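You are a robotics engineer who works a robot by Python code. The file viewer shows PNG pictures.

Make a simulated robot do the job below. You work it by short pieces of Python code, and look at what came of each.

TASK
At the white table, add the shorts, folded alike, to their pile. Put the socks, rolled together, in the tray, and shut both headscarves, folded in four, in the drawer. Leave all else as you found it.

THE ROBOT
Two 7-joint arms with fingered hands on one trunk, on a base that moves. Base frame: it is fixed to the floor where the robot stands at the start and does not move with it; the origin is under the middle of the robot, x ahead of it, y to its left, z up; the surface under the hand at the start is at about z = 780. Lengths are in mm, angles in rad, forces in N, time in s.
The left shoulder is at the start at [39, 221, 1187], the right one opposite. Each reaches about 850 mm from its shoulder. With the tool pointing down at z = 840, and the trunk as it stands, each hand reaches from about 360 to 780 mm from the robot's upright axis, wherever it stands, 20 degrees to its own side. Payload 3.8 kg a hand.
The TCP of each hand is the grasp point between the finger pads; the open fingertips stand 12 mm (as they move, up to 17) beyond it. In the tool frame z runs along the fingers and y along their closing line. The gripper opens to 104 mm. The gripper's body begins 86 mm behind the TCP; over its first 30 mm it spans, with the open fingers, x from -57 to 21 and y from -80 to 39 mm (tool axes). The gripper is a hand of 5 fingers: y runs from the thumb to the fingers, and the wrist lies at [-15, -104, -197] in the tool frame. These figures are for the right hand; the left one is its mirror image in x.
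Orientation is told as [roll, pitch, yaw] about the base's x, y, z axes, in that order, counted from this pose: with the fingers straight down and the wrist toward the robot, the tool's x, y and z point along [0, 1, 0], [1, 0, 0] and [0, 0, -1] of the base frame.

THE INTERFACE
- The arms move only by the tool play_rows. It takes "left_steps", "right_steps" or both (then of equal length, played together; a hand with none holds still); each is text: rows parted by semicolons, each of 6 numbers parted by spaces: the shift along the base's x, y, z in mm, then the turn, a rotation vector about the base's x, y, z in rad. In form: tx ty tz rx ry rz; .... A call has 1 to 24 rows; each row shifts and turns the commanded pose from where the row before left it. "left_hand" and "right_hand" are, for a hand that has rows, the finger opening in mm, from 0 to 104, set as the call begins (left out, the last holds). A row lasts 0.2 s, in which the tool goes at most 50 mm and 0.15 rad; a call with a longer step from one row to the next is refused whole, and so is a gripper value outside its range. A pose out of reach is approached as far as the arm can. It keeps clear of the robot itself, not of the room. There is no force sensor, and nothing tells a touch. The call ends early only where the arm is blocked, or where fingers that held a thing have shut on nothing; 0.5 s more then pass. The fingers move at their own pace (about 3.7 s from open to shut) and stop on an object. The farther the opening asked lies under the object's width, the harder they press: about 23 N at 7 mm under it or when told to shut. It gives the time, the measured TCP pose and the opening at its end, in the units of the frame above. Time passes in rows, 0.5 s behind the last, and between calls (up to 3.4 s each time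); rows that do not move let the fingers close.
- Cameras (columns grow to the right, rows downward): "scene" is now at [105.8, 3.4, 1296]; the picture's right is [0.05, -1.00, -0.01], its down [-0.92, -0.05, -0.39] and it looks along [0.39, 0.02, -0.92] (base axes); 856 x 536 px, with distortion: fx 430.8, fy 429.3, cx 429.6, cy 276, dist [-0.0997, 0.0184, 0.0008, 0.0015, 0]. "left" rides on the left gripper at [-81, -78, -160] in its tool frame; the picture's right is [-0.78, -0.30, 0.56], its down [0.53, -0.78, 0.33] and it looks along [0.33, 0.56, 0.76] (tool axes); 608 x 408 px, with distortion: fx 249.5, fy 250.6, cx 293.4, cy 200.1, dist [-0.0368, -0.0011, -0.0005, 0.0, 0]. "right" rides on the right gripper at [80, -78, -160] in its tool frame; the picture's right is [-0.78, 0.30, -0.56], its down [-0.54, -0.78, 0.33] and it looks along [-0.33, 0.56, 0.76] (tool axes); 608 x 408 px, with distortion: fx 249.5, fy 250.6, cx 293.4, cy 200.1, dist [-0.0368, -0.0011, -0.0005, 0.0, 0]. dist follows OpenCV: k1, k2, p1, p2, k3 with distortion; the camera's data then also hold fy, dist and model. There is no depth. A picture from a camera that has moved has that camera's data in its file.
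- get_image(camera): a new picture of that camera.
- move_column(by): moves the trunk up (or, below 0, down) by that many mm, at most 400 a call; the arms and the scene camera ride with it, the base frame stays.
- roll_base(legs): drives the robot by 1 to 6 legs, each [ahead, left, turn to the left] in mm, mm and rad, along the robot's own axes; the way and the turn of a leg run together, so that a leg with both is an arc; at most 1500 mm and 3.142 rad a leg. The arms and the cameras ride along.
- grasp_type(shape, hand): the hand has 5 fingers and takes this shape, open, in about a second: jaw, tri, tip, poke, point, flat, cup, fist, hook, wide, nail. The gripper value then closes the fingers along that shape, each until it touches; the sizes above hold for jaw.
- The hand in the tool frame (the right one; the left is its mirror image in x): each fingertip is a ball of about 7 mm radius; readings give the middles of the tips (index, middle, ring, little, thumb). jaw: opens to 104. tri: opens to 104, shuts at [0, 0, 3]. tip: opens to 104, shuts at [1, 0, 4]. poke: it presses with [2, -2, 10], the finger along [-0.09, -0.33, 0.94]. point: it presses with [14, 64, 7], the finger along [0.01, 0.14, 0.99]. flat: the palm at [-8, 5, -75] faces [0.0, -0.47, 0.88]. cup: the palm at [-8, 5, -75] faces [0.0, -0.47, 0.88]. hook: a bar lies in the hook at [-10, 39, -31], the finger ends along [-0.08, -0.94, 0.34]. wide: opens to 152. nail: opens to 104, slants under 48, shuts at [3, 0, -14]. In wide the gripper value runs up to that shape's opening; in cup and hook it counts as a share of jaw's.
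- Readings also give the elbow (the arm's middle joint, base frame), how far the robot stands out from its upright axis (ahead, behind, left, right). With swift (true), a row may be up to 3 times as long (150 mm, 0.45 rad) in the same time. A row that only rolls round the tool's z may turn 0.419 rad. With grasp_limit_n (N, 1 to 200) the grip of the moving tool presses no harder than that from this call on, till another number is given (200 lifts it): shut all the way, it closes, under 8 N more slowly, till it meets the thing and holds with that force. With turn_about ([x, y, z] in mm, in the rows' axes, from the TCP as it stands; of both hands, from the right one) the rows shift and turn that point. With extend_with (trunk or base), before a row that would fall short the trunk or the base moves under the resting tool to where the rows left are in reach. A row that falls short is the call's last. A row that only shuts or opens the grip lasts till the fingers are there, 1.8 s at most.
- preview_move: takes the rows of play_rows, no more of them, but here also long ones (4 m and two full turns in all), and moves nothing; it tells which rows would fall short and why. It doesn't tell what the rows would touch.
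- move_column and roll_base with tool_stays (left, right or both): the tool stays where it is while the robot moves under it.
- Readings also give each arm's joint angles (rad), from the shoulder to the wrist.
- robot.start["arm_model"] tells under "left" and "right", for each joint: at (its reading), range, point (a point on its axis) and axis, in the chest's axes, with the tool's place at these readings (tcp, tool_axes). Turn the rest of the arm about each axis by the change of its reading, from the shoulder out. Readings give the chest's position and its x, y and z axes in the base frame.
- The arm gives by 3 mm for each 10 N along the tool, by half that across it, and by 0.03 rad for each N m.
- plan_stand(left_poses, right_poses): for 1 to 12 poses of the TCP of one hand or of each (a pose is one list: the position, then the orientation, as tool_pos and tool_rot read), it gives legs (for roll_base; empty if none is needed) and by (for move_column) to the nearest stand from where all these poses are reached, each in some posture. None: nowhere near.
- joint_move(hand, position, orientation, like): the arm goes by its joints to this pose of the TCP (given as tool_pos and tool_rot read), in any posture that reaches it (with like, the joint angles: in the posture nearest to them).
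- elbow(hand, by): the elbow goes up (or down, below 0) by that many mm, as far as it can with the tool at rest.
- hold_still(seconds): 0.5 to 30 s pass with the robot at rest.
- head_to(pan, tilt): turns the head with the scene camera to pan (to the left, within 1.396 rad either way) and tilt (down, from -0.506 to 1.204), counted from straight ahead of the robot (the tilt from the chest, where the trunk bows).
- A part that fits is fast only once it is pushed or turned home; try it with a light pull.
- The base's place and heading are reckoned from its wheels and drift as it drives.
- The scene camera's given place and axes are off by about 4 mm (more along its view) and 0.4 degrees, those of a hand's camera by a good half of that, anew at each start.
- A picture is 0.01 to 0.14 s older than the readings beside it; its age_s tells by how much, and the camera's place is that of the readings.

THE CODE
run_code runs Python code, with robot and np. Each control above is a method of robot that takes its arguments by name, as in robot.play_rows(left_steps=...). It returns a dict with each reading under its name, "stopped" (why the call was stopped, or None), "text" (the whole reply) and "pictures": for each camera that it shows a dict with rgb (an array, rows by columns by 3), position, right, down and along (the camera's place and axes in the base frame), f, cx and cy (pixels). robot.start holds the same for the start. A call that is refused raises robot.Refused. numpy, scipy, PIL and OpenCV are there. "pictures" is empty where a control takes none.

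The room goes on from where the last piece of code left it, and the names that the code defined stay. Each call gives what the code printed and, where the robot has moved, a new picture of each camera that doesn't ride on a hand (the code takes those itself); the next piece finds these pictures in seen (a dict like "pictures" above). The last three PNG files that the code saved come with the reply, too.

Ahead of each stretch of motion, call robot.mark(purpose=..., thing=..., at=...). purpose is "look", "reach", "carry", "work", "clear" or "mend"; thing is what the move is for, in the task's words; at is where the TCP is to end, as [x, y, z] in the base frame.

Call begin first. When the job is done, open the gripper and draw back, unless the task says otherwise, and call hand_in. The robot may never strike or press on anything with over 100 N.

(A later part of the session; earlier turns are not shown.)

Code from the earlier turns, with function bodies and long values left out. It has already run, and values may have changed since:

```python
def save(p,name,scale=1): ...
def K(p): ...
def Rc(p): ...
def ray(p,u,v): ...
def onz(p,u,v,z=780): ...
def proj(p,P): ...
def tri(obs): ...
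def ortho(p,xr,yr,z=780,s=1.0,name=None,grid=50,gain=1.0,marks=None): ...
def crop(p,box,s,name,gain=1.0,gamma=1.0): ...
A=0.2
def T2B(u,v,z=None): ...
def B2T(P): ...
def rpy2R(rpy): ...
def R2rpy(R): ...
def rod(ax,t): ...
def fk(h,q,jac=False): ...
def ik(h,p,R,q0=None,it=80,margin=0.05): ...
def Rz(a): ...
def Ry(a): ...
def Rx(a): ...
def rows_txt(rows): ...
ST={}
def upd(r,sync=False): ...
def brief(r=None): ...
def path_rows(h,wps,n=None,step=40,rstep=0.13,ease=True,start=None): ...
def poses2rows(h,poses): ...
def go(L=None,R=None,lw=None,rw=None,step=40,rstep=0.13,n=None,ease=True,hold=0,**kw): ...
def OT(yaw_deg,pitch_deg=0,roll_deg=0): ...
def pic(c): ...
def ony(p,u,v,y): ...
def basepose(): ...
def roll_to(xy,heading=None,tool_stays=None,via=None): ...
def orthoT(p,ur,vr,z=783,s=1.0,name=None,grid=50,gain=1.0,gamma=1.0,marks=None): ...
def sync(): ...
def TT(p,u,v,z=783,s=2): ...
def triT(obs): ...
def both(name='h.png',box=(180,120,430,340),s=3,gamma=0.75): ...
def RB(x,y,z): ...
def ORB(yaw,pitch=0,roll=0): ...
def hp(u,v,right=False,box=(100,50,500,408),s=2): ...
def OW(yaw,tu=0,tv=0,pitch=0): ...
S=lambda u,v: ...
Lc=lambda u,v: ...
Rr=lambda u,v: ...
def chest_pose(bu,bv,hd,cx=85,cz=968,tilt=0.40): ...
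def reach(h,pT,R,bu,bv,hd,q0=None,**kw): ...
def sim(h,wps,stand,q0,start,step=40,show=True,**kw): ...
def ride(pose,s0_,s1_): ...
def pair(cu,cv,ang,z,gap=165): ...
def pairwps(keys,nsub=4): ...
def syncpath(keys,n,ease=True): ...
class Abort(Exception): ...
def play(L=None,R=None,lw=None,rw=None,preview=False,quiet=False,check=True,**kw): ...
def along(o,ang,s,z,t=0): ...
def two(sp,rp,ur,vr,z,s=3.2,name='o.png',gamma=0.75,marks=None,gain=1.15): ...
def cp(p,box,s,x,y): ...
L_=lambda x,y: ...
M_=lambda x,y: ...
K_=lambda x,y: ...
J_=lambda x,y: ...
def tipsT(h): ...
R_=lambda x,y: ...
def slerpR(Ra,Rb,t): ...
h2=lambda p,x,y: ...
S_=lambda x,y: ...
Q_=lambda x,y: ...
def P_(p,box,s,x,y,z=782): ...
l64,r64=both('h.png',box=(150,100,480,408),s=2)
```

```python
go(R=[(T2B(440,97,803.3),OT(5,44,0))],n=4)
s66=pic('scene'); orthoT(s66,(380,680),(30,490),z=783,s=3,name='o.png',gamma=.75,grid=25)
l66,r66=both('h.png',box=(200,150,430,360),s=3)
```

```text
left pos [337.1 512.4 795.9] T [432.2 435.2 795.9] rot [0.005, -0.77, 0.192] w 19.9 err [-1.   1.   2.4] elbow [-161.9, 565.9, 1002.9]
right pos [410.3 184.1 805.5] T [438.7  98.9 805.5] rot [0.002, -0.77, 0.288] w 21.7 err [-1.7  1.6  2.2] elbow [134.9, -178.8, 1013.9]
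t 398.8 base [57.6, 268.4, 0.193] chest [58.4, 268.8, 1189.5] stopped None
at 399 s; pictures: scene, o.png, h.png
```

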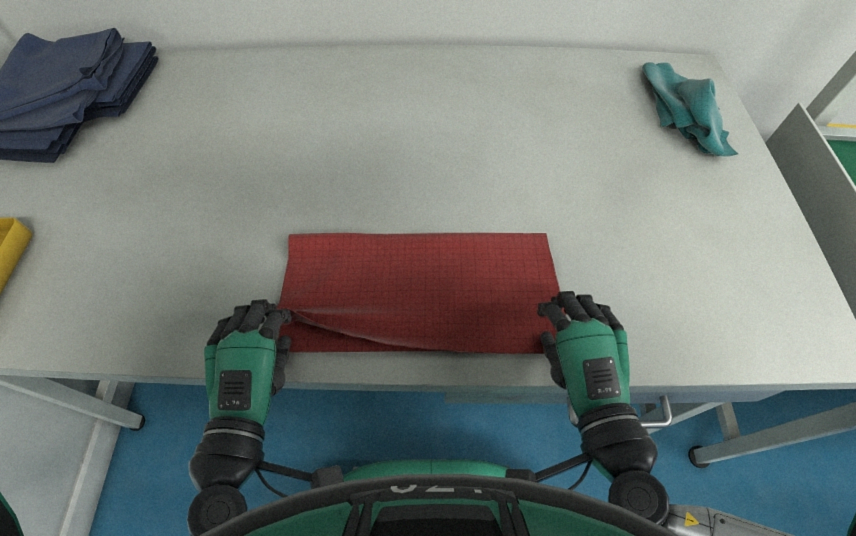

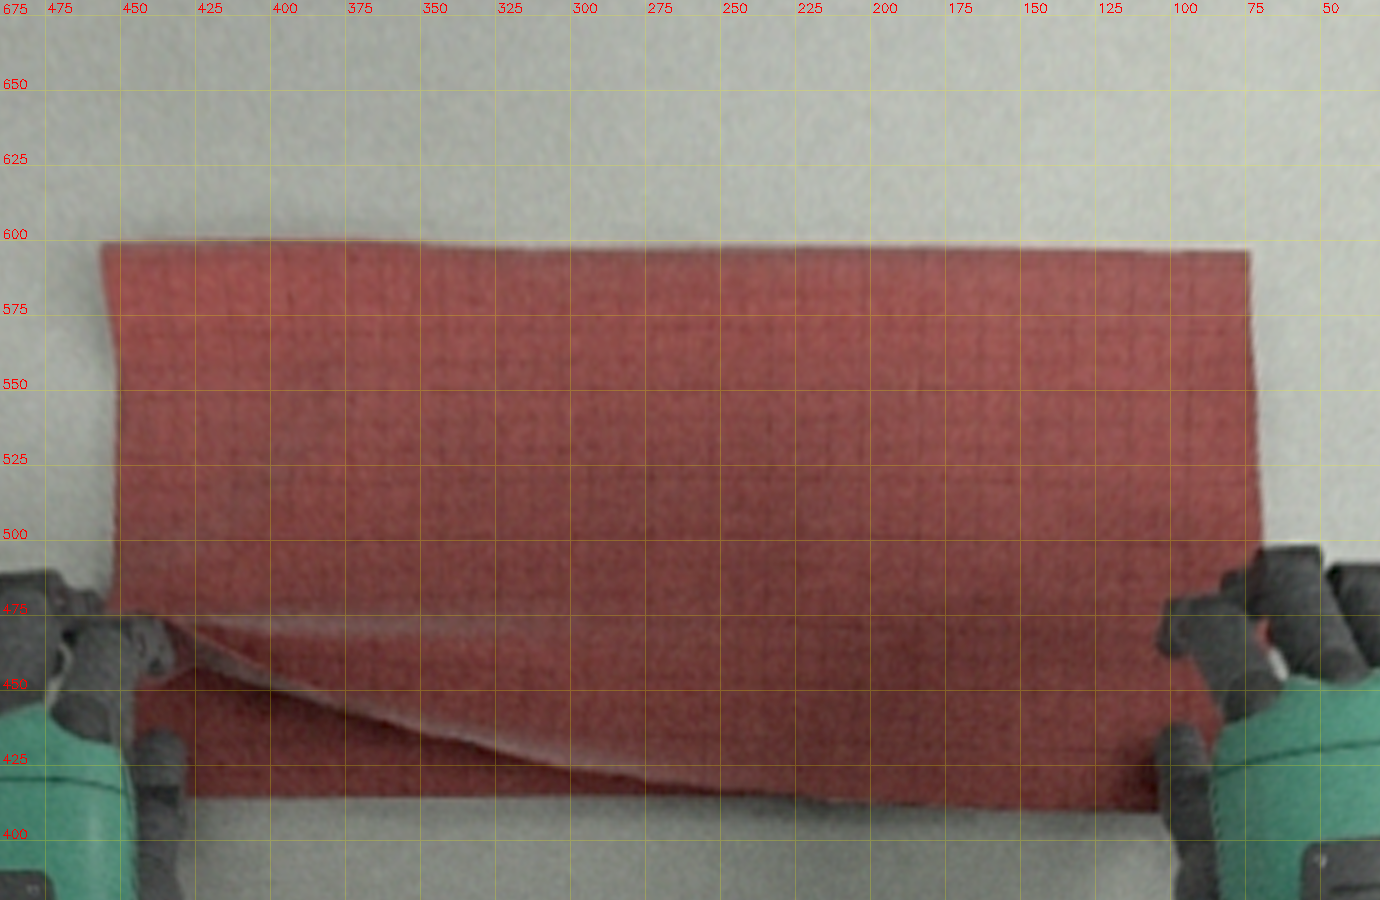

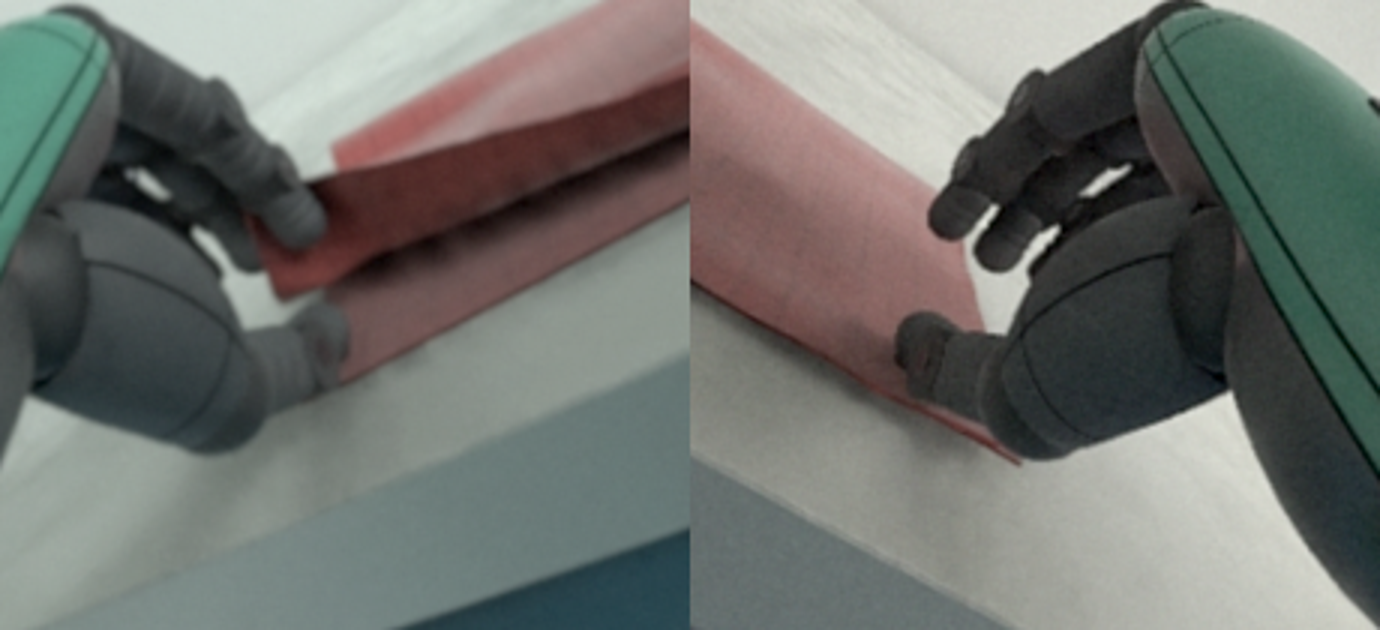

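```python
go(L=[(T2B(431,435,804),OT(0,44,0)),(T2B(407,441,803),OT(0,46,0)),(T2B(405,482,805),OT(0,46,0))],step=12)
s67=pic('scene'); orthoT(s67,(380,680),(30,490),z=783,s=3,name='o.png',gamma=.75,grid=25)
l67,r67=both('h.png',box=(200,150,460,360),s=3)
```

```text
!! stopped in row 8 (left hand): the held thing left the tool; the commanded pose is now the measured one ['stopped in row 8 (left hand): the held thing left the tool; the commanded pose is now the measured one']
left pos [299.9 553.5 805.5] T [403.9 482.9 805.5] rot [0.0, -0.803, 0.201] w 20.6 err [-1.3  0.6  0.5] elbow [-173.0, 616.0, 1048.9]
right pos [410.7 183.7 806.4] T [439.   98.4 806.4] rot [-0.005, -0.768, 0.29] w 20.6 err [-1.3  1.2  3.1] elbow [135.1, -179.1, 1014.9]
t 401.6 base [57.7, 268.4, 0.193] chest [58.9, 268.8, 1189.4] stopped stopped in row 8 (left hand): the held thing left the tool; the commanded pose is now the measured one
Traceback (most recent call last):
  File "code144", line 2, in <module>
    go(L=[(T2B(431,435,804),OT(0,44,0)),(T2B(407,441,803),OT(0,46,0)),(T2B(405,482,805),OT(0,46,0))],step=12)
    ~~^^^^^^^^^^^^^^^^^^^^^^^^^^^^^^^^^^^^^^^^^^^^^^^^^^^^^^^^^^^^^^^^^^^^^^^^^^^^^^^^^^^^^^^^^^^^^^^^^^^^^^^
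  File "code8", line 72, in go
    return play(PL,PR,lw,rw,**kw)
  File "code55", line 23, in play
    print('!!',r['stopped'],odd); brief(); sync(); raise Abort('stopped')
                                                   ^^^^^^^^^^^^^^^^^^^^^^
Abort: stopped
at 402 s; pictures: scene
```

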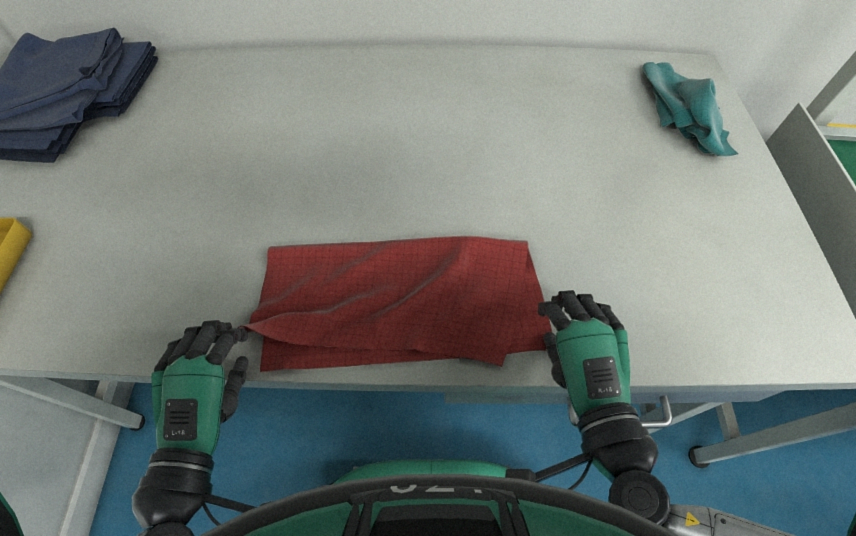

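```python
s67=pic('scene'); orthoT(s67,(360,660),(30,520),z=783,s=3,name='o.png',gamma=.75,grid=25)
l67=pic('left'); r67=pic('right')
crop(l67,(230,170,400,300),7,'c0.png',gamma=0.7); crop(r67,(130,140,380,330),5,'c1.png',gamma=0.7)
print(ST['left_fingertips'],ST['left_gripper_width'])
```

```text
[[-6.5, 17.1, 3.5], [11.1, 16.8, 4.3], [28.3, 17.5, 0.3], [43.7, 19.6, -12.3], [1.6, -18.4, 3.0]] 20.6
at 402 s; pictures: o.png, c0.png, c1.png
```

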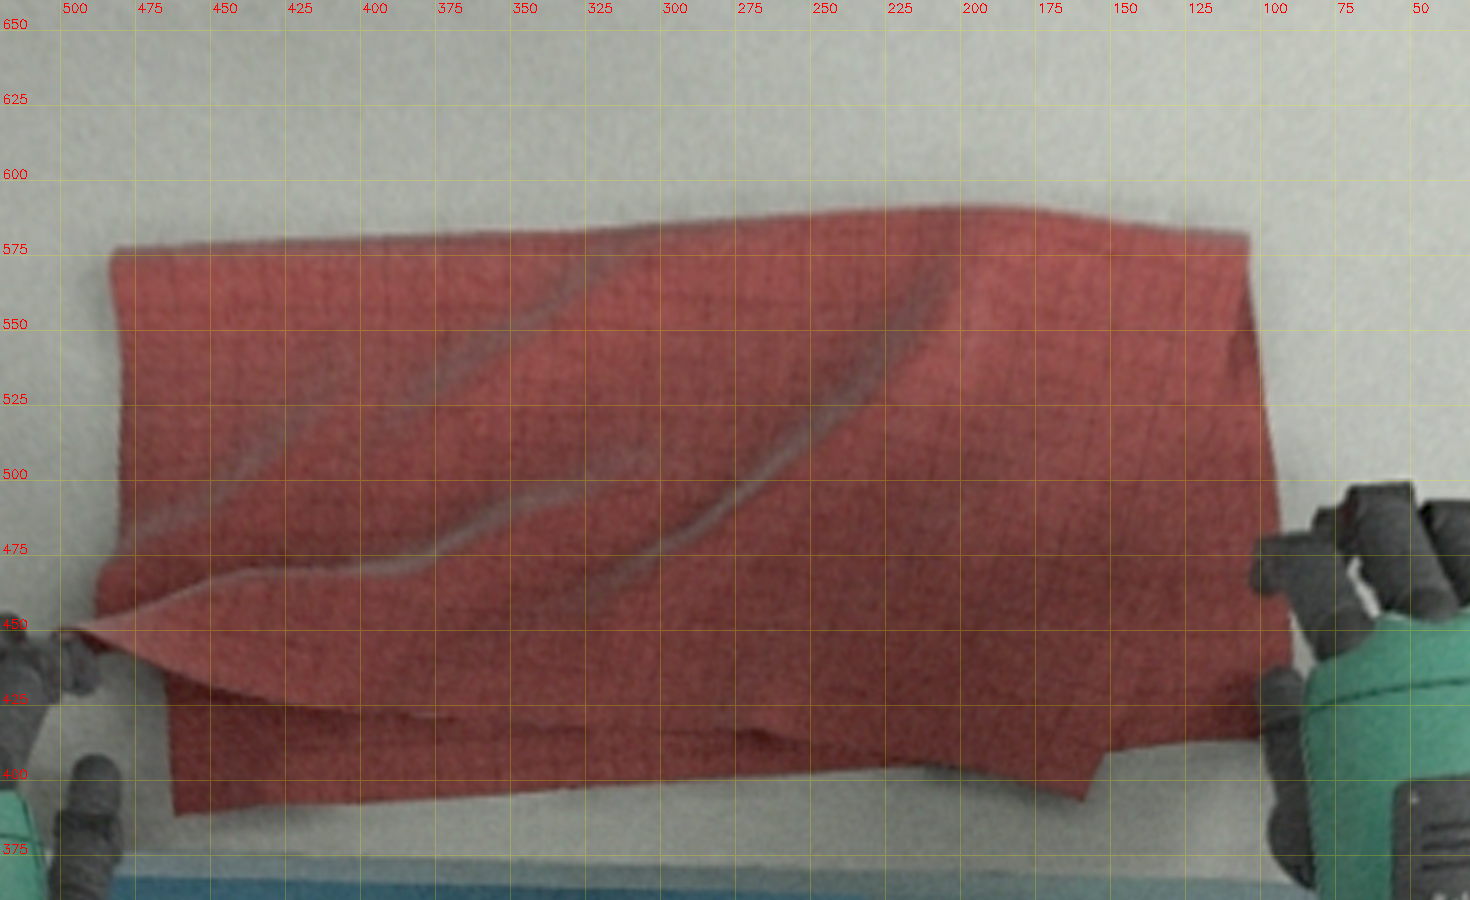

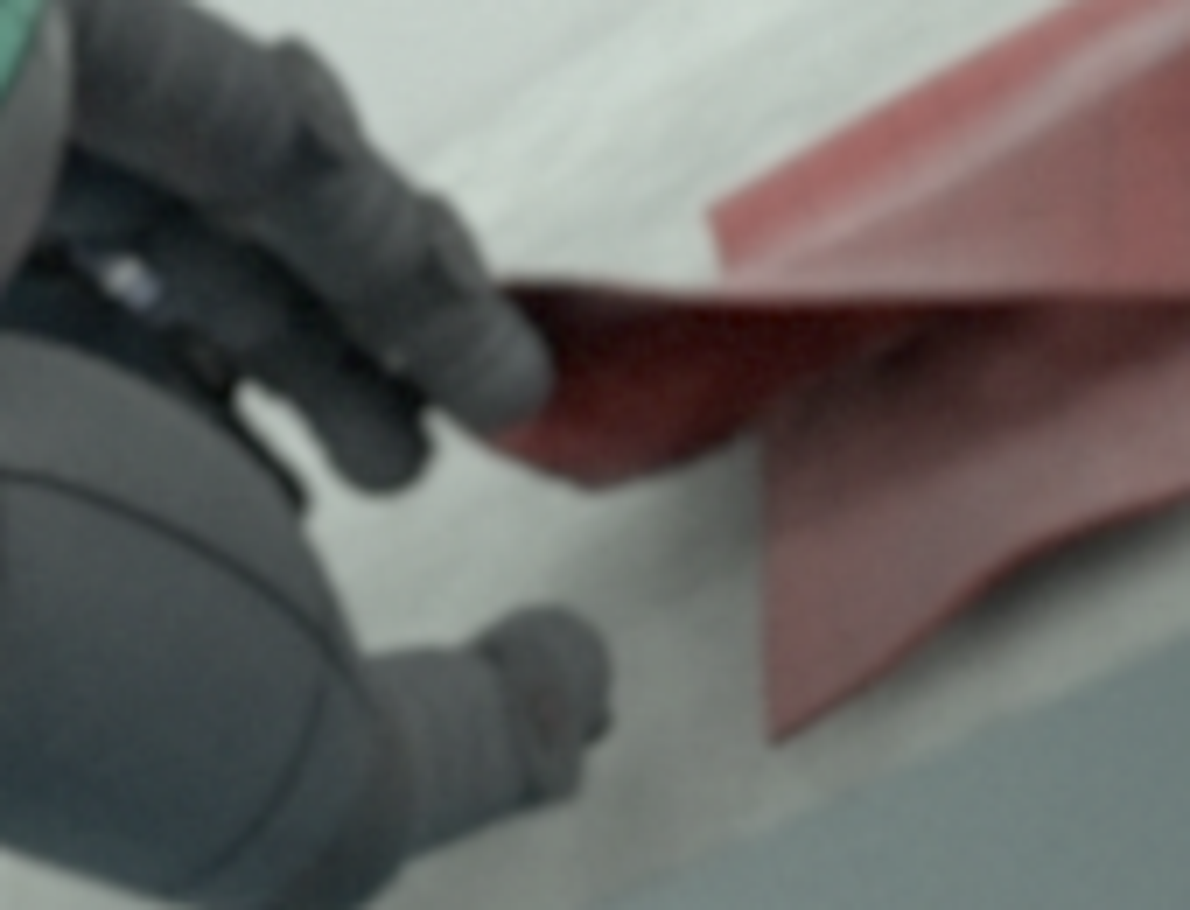

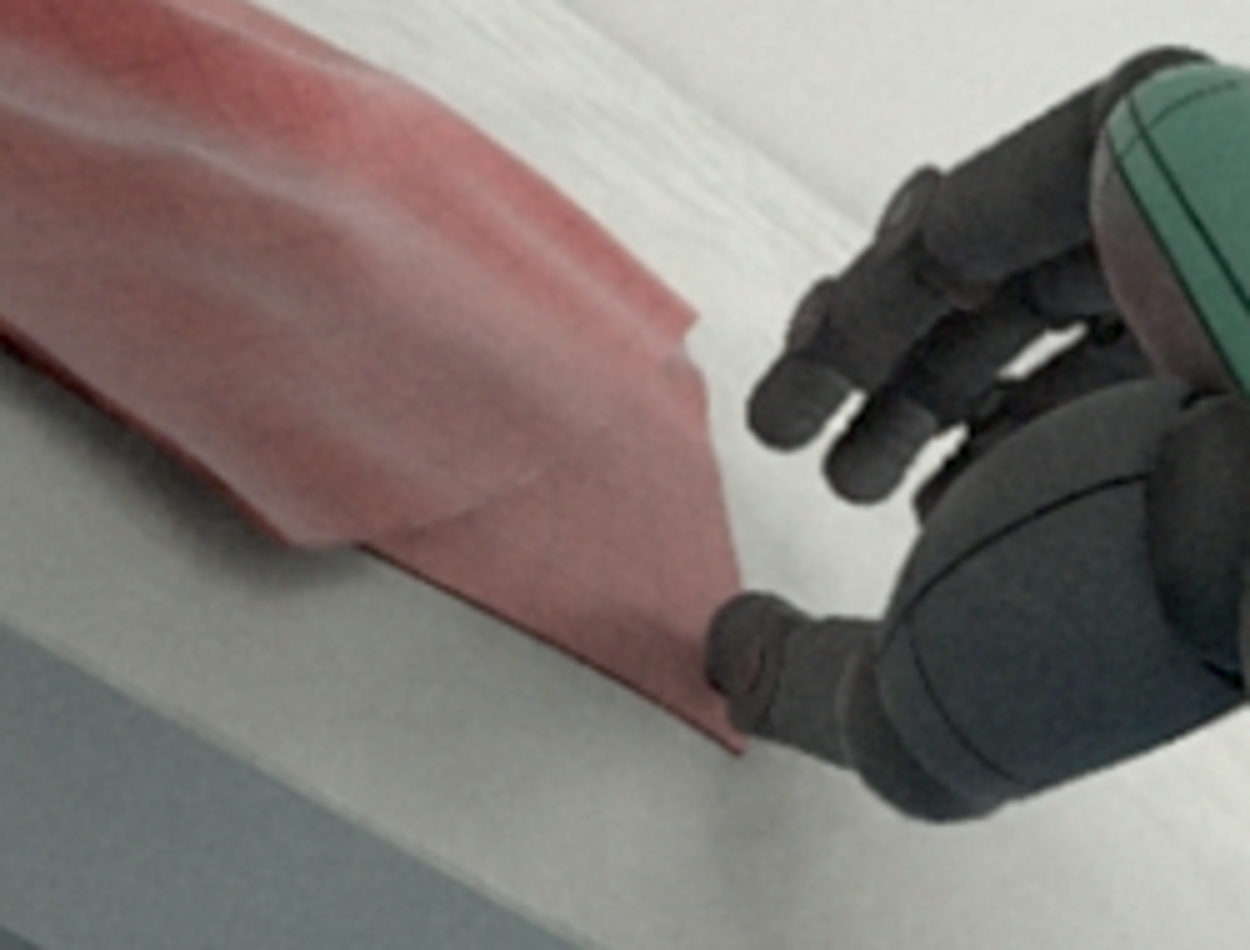

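```python
robot.mark(purpose='mend',thing='red headscarf',at=T2B(449,104,803).round(0).tolist())
sync()
go(L=[(T2B(408,462,808),OT(0,46,0)),(T2B(410,449,805),OT(0,46,0)),(T2B(410,449,794),OT(0,46,0))],R=[(T2B(437,100,820),OT(5,44,0)),(T2B(430,174,820),OT(5,44,0)),(T2B(430,175,803.3),OT(5,44,0))],step=20)
print(tipsT('left')[4],tipsT('right')[4])
l68,r68=both('h.png',box=(200,150,430,360),s=3)
```

```text
left pos [312.2 521.2 795.8] T [409.5 448.8 795.8] rot [0.002, -0.804, 0.201] w 20.6 err [-0.4 -0.3  1.8] elbow [-166.9, 594.0, 1023.0]
right pos [385.8 257.1 803.2] T [429.2 175.3 803.2] rot [0.007, -0.768, 0.283] w 19.6 err [-0.9  0.2 -0.1] elbow [110.0, -126.0, 958.8]
t 403.5 base [57.6, 268.3, 0.193] chest [58.3, 268.6, 1189.5] stopped None
[400.9 449.4 784.1] [419.6 174.7 790.3]
at 404 s; pictures: scene, h.png
```

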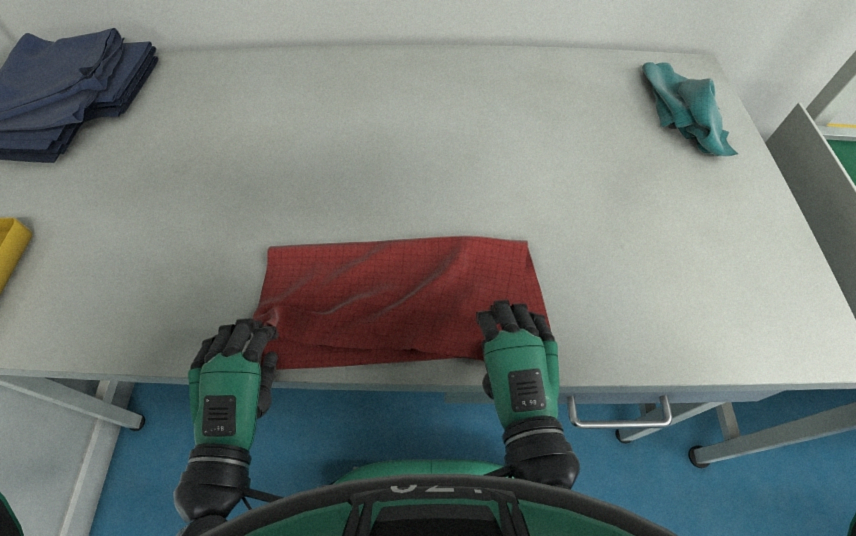

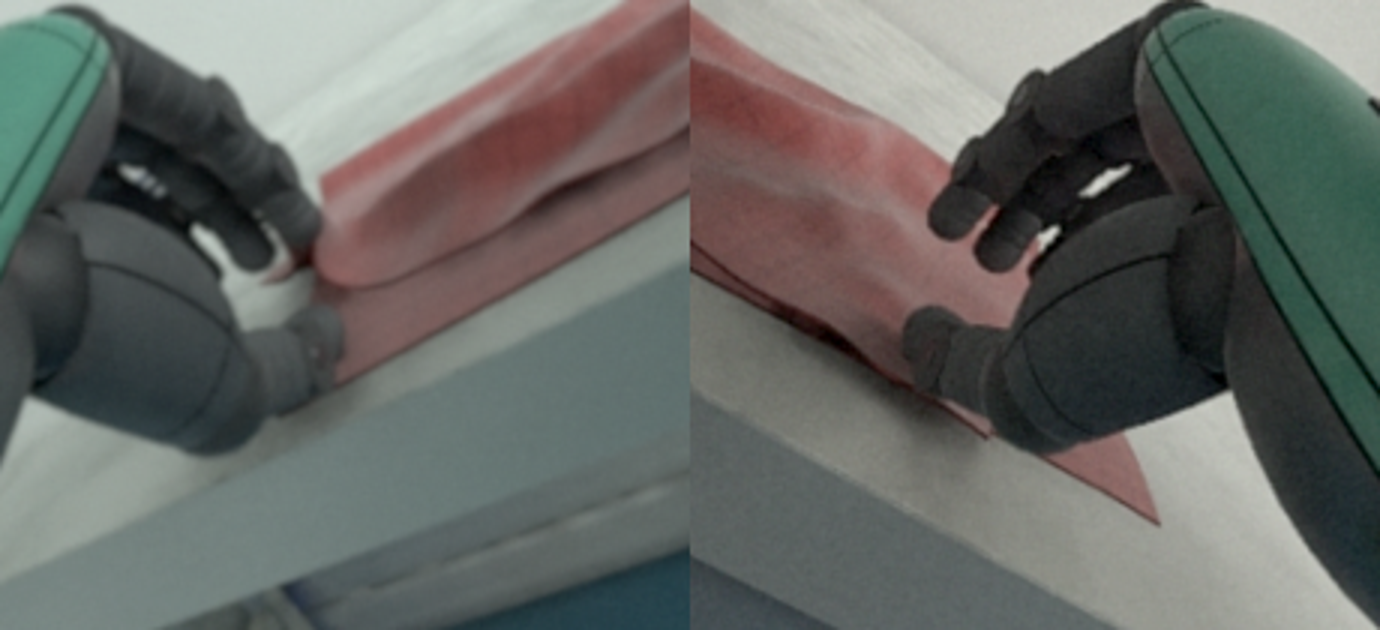

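```python
go(L=[(T2B(410,449,792.5),OT(0,46,0))],R=[(T2B(431,173,801.8),OT(5,44,0))],n=1,quiet=True)
go(R=[(T2B(447,108,802.5),OT(5,44,0))],step=12)
s69=pic('scene'); orthoT(s69,(360,660),(30,520),z=783,s=3,name='o.png',gamma=.75,grid=25)
l69,r69=both('h.png',box=(200,150,430,360),s=3)
```

```text
left pos [313.2 521.7 797.6] T [410.6 449.1 797.6] rot [-0.003, -0.81, 0.204] w 21.0 err [0.6 0.2 5.1] elbow [-166.1, 594.2, 1023.1]
right pos [416.  196.3 805. ] T [446.7 109.7 805. ] rot [0.016, -0.77, 0.278] w 20.3 err [-0.6  1.6  2.5] elbow [135.1, -170.0, 1003.0]
t 406.2 base [57.6, 268.4, 0.193] chest [57.4, 268.6, 1189.9] stopped None
at 406 s; pictures: scene, o.png, h.png
```

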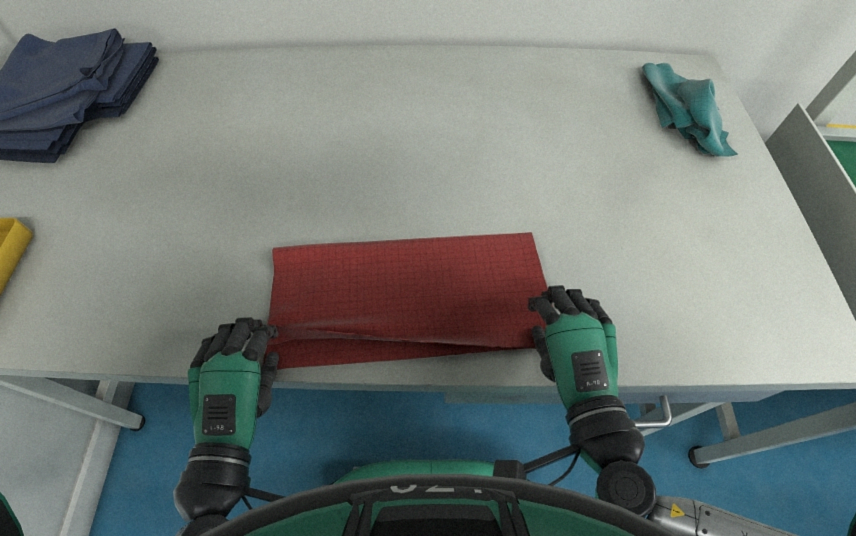

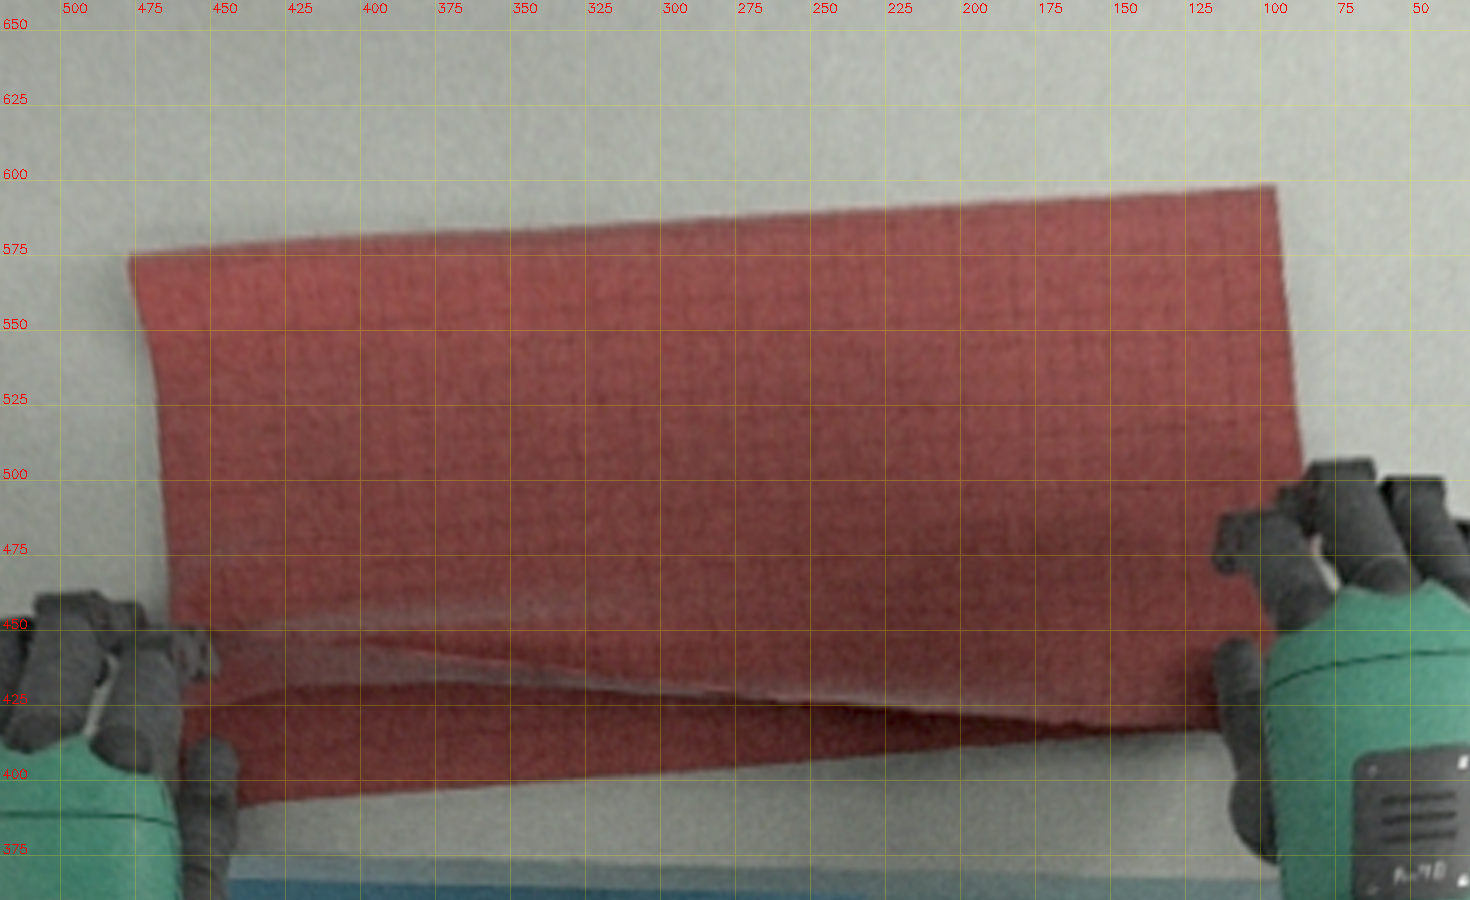

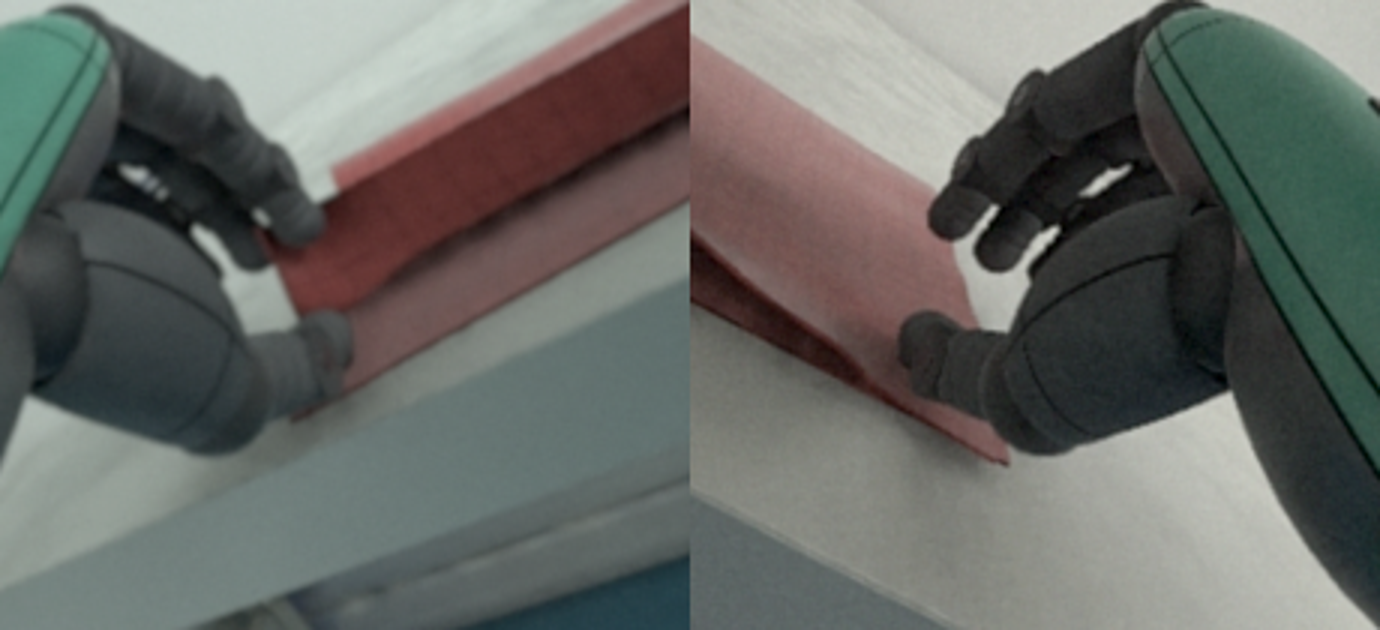

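```python
robot.mark(purpose='clear',thing='red headscarf',at=T2B(396,452,805).round(0).tolist())
go(L=[(T2B(409,450,805),OT(0,47,0)),(T2B(395,452,804),OT(0,49,0))],step=10)
r=robot.grasp_type(shape='poke',hand='left'); upd(r); brief(); print(tipsT('left'))
s70=pic('scene'); orthoT(s70,(360,660),(30,520),z=783,s=3,name='o.png',gamma=.75,grid=25)
l70=pic('left'); crop(l70,(200,150,460,360),4,'c0.png',gamma=0.7)
```

```text
left pos [297.5 520.7 805.3] T [395.  451.2 805.3] rot [-0.004, -0.855, 0.202] w 21.3 err [ 0.2 -0.8  1.3] elbow [-168.9, 608.0, 1036.0]
right pos [416.2 196.8 805.3] T [447.  110.2 805.3] rot [0.014, -0.77, 0.278] w 20.6 err [-0.4  2.1  2.8] elbow [135.1, -170.0, 1003.0]
t 407.6 base [57.6, 268.4, 0.193] chest [57.7, 268.9, 1189.8] stopped None
left pos [297.3 521.7 804.3] T [395.  452.2 804.3] rot [0.004, -0.855, 0.199] w 0.0 err [-0.   0.2  0.3] elbow [-168.9, 608.0, 1036.0]
right pos [416.7 195.2 805.3] T [447.2 108.5 805.3] rot [0.009, -0.77, 0.281] w 21.3 err [0.1 0.5 2.8] elbow [134.9, -171.2, 1004.1]
t 409.3 base [57.6, 268.3, 0.193] chest [57.9, 268.7, 1189.8] stopped None
[[400.6 450.1 804.8]
 [362.5 461.6 828.7]
 [353.1 477.  833.8]
 [348.  490.2 834.6]
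 [367.1 441.1 828.6]]
at 409 s; pictures: scene, o.png, c0.png
```

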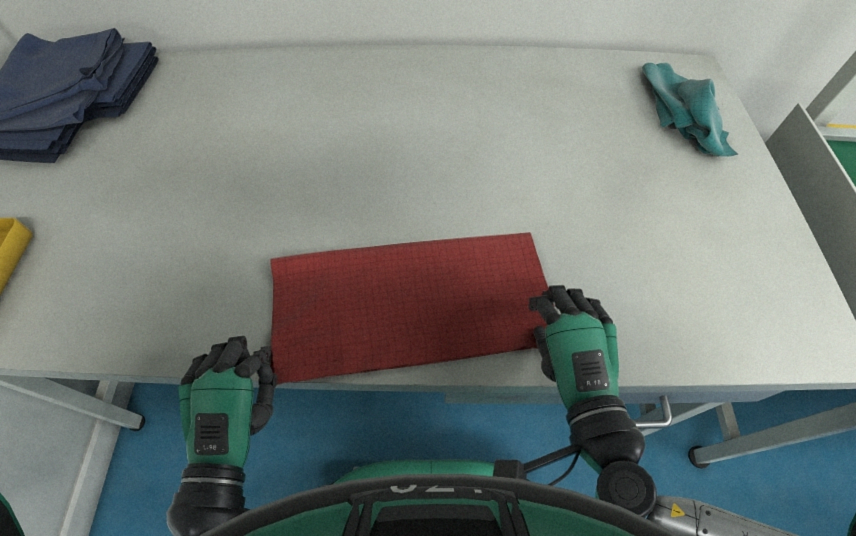

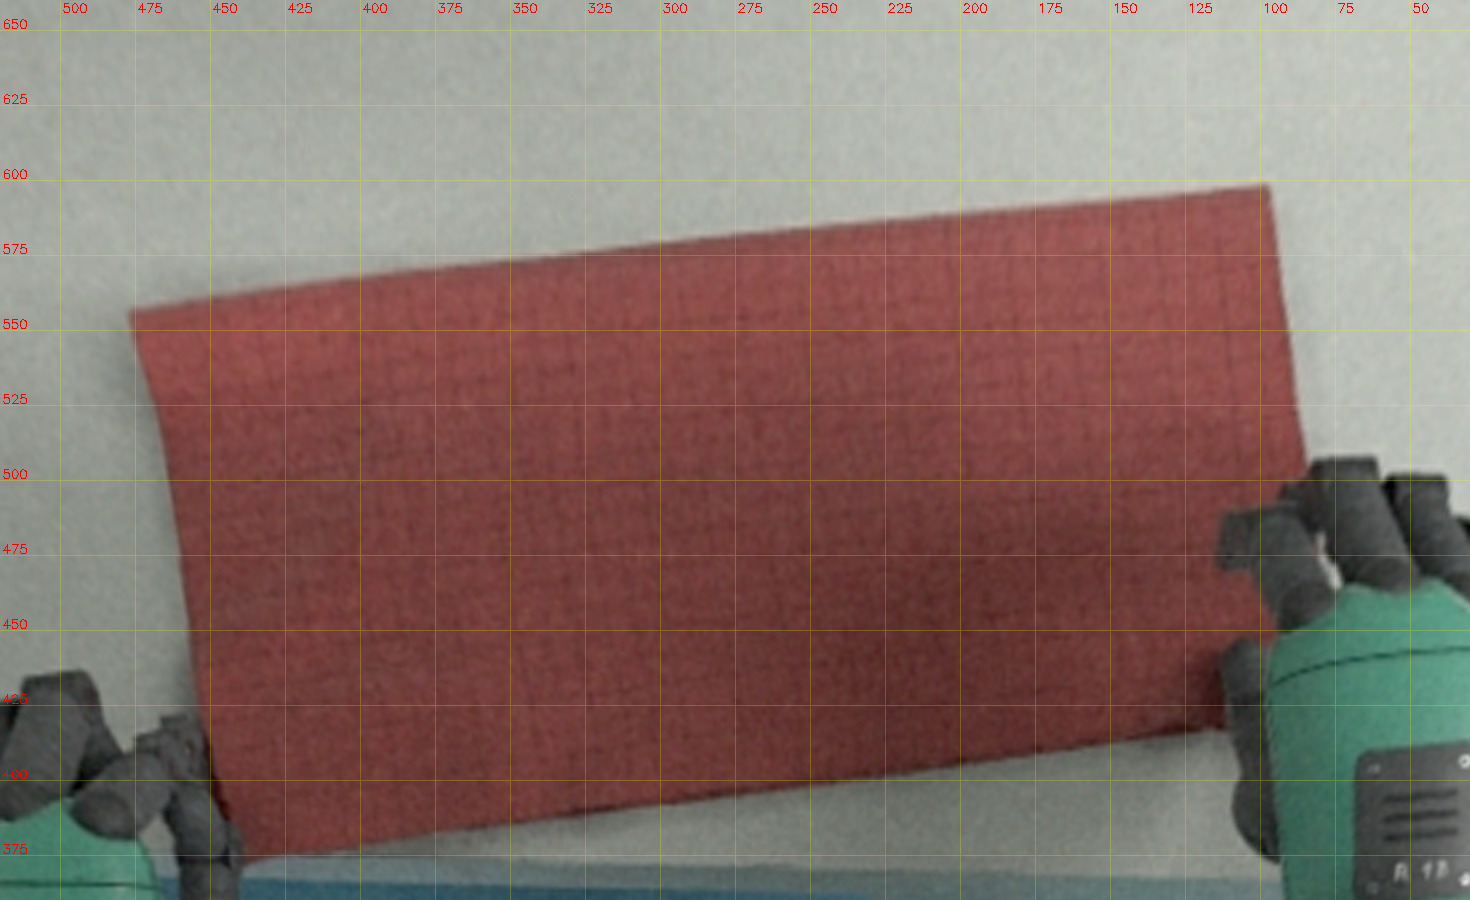

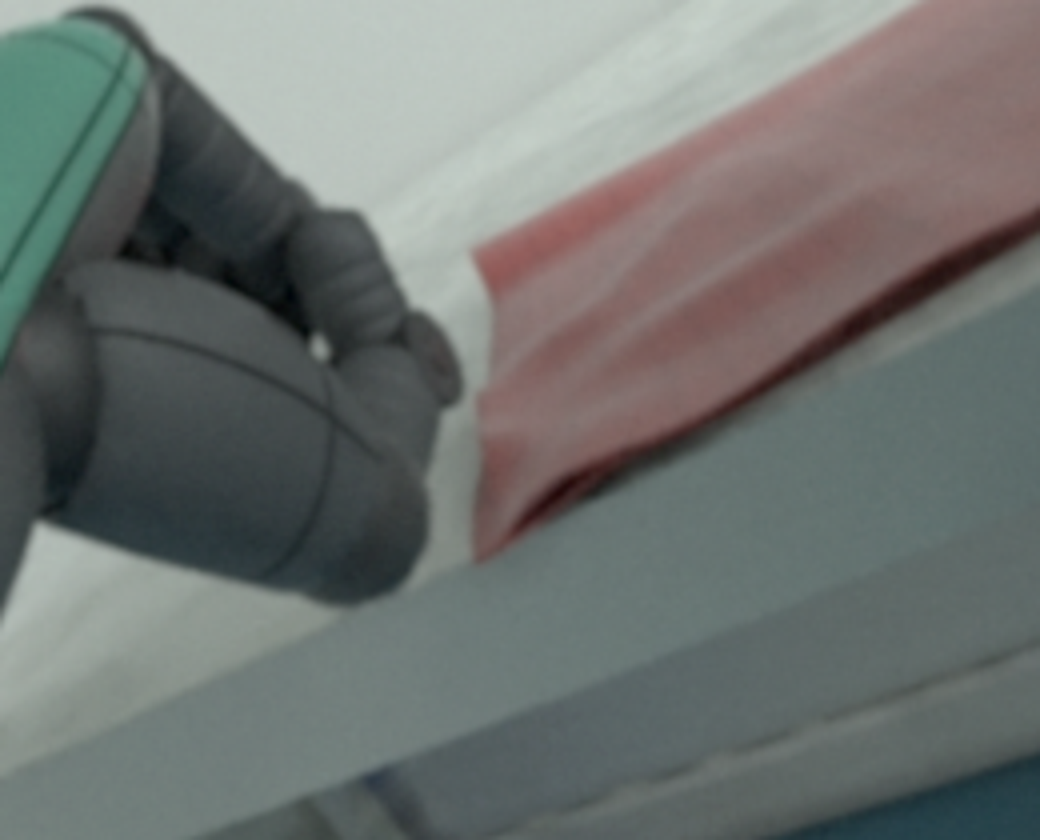

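```python
robot.mark(purpose='carry',thing='red headscarf',at=T2B(555,362,786).round(0).tolist())
go(L=[(T2B(420,455,830),OT(0,44,0)),(T2B(520,452,825),OT(-10,28,0)),(T2B(522,451,786.5),OT(-10,28,0))],step=25)
print(tipsT('left')[0])
l71=pic('left'); crop(l71,(200,150,460,360),3,'c0.png',gamma=0.7)
```

```text
left pos [421.9 545.9 787.7] T [521.9 451.2 787.7] rot [0.005, -0.489, 0.019] w 0.0 err [-0.1  0.2  1.2] elbow [-56.0, 683.0, 991.8]
right pos [416.9 194.8 805.2] T [447.3 108.1 805.2] rot [0.007, -0.77, 0.281] w 20.6 err [0.3 0.1 2.7] elbow [135.0, -170.9, 1003.0]
t 411.4 base [57.6, 268.4, 0.193] chest [58.4, 268.9, 1188.8] stopped None
[523.9 448.8 785.3]
at 411 s; pictures: scene, c0.png
```

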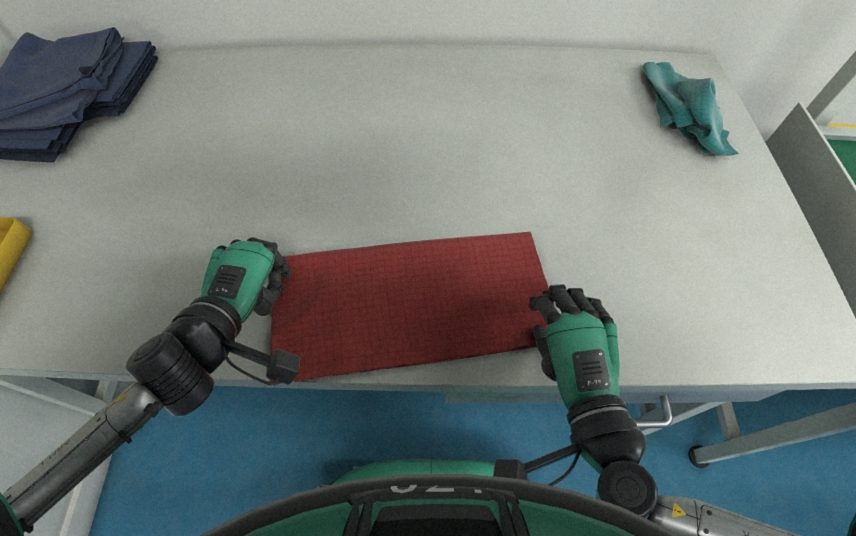

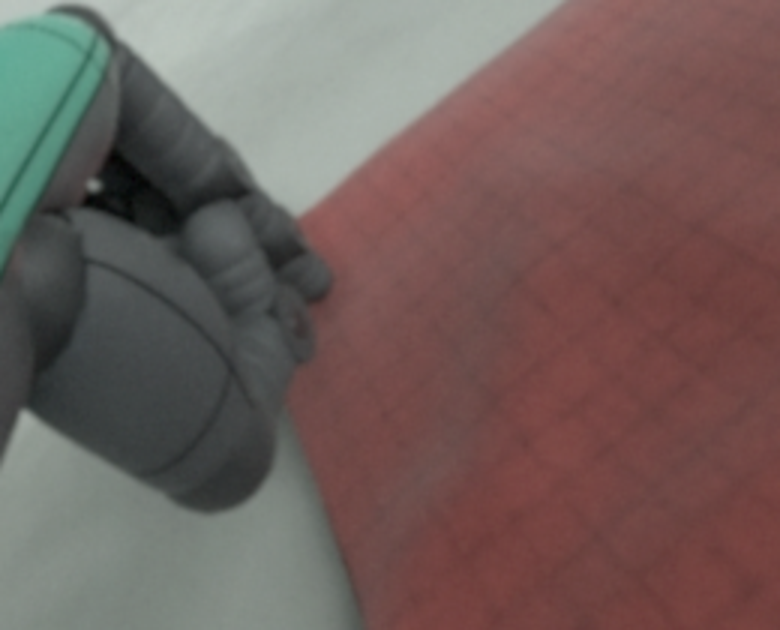

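```python
go(L=[(T2B(554,355,786),OT(-16,28,0))],R=[(T2B(441,23,803.5),OT(-1,44,0))],step=16)
s72=pic('scene'); orthoT(s72,(360,660),(-50,440),z=783,s=3,name='o.png',gamma=.75,grid=25)
```

```text
left pos [472.1 457.3 786.6] T [553.5 354.4 786.6] rot [-0.002, -0.492, -0.075] w 0.0 err [-0.3 -0.7  0.6] elbow [6.2, 651.9, 944.0]
right pos [427.8 111.3 805.5] T [441.4  24.1 805.5] rot [0.003, -0.773, 0.181] w 19.6 err [0.2 1.1 2. ] elbow [149.0, -204.9, 1059.0]
t 413.4 base [57.6, 268.4, 0.193] chest [58.2, 269.3, 1189.6] stopped None
at 413 s; pictures: scene, o.png
```

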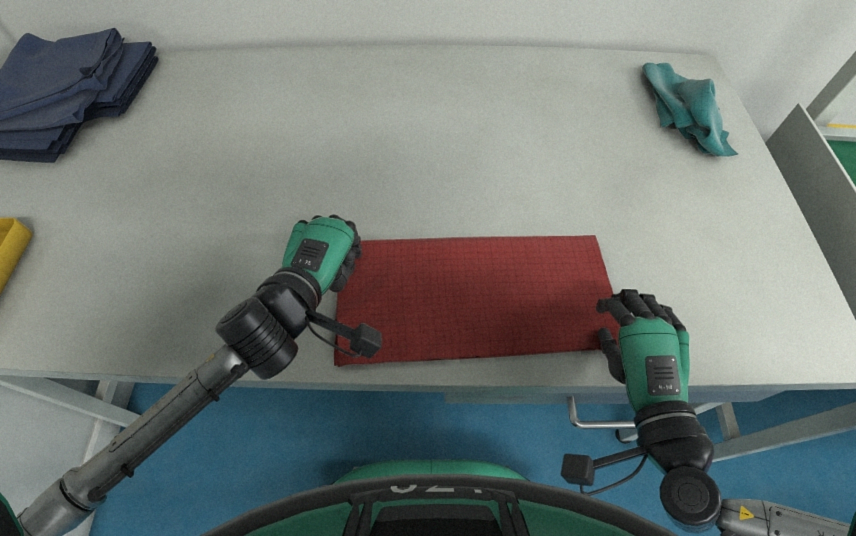

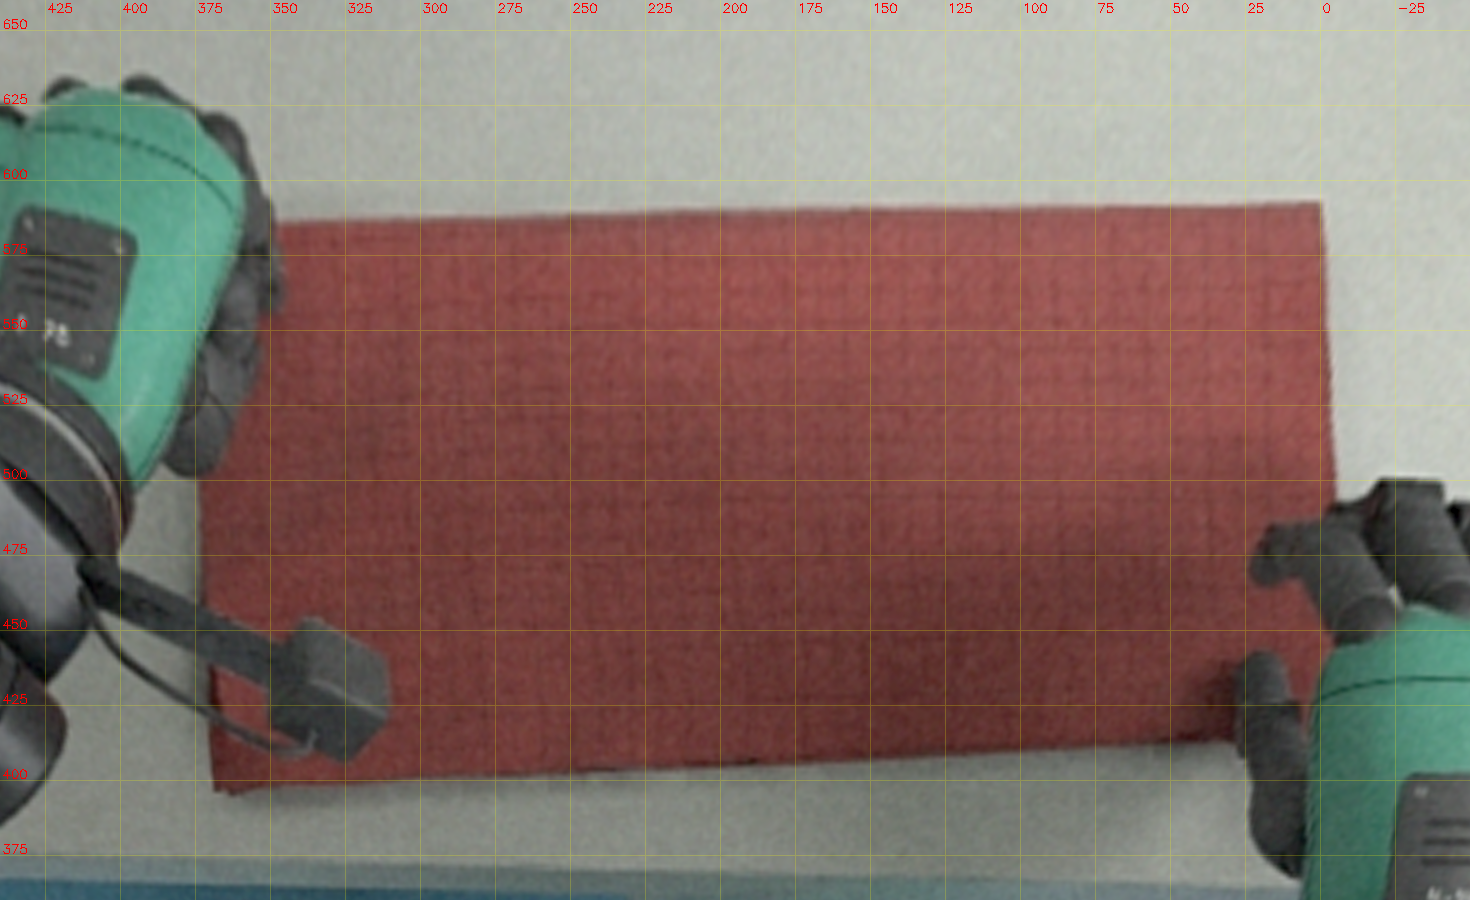

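```python
robot.mark(purpose='clear',thing='red headscarf',at=T2B(640,50,880).round(0).tolist())
go(L=[(T2B(554,357,810),OT(-16,26,0)),(T2B(570,450,930),OT(0,15,0))],R=[(T2B(445,24,830),OT(0,42,0)),(T2B(640,50,880),OT(25,10,0))],rw=45,step=35)
s73=pic('scene')
print(TT(s73,2*738,2*153.5))
robot.mark(purpose='reach',thing='teal headscarf',at=T2B(780,-285,790).round(0).tolist())
upd(robot.grasp_type(shape='jaw',hand='left'))
roll_to(T2B(105,-50,0)[:2],heading=A)
upd(robot.head_to(pan=-0.1,tilt=0.72)); brief()
s74=pic('scene'); r74=pic('right'); l74=pic('left')
crop(s74,(440,130,640,290),6,'c0.png',gamma=0.8); save(r74,'r.png',2)
```

```text
left pos [469.2 554.4 931.3] T [570.  450.1 931.3] rot [-0.002, -0.267, 0.197] w 0.0 err [-0.   0.1  1.3] elbow [57.9, 717.9, 997.0]
right pos [617.5 175.9 878.9] T [640.1  49.7 878.9] rot [0.0, -0.174, 0.635] w 45.8 err [ 0.2 -0.3 -1.1] elbow [294.9, -161.0, 1069.1]
t 415.7 base [57.6, 268.4, 0.193] chest [58.7, 268.8, 1189.2] stopped None
[ 770. -304.  783.]
left pos [520.9 258.1 931. ] T [561.8 149.5 931. ] rot [0.0, -0.258, 0.205] w 103.6 err [-0.1 -1.6  1. ] elbow [109.2, 418.9, 997.2]
right pos [ 672.4 -118.7  878.8] T [ 635.4 -249.9  878.8] rot [0.0, -0.176, 0.642] w 45.8 err [ 1.4 -1.1 -1.2] elbow [353.0, -458.1, 1069.0]
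t 419.4 base [110.8, -28.2, 0.198] chest [113.0, -31.1, 1189.2] stopped None
left pos [520.7 258.7 930.5] T [561.7 150.1 930.5] rot [0.0, -0.259, 0.206] w 103.6 err [-0.3 -1.   0.5] elbow [109.2, 418.9, 997.2]
right pos [ 672.4 -118.2  878.9] T [ 635.5 -249.4  878.9] rot [0.0, -0.175, 0.642] w 45.8 err [ 1.4 -0.6 -1.1] elbow [353.0, -458.1, 1069.0]
t 420.6 base [110.8, -28.2, 0.198] chest [112.9, -30.3, 1189.2] stopped None
at 421 s; pictures: scene, c0.png, r.png
```

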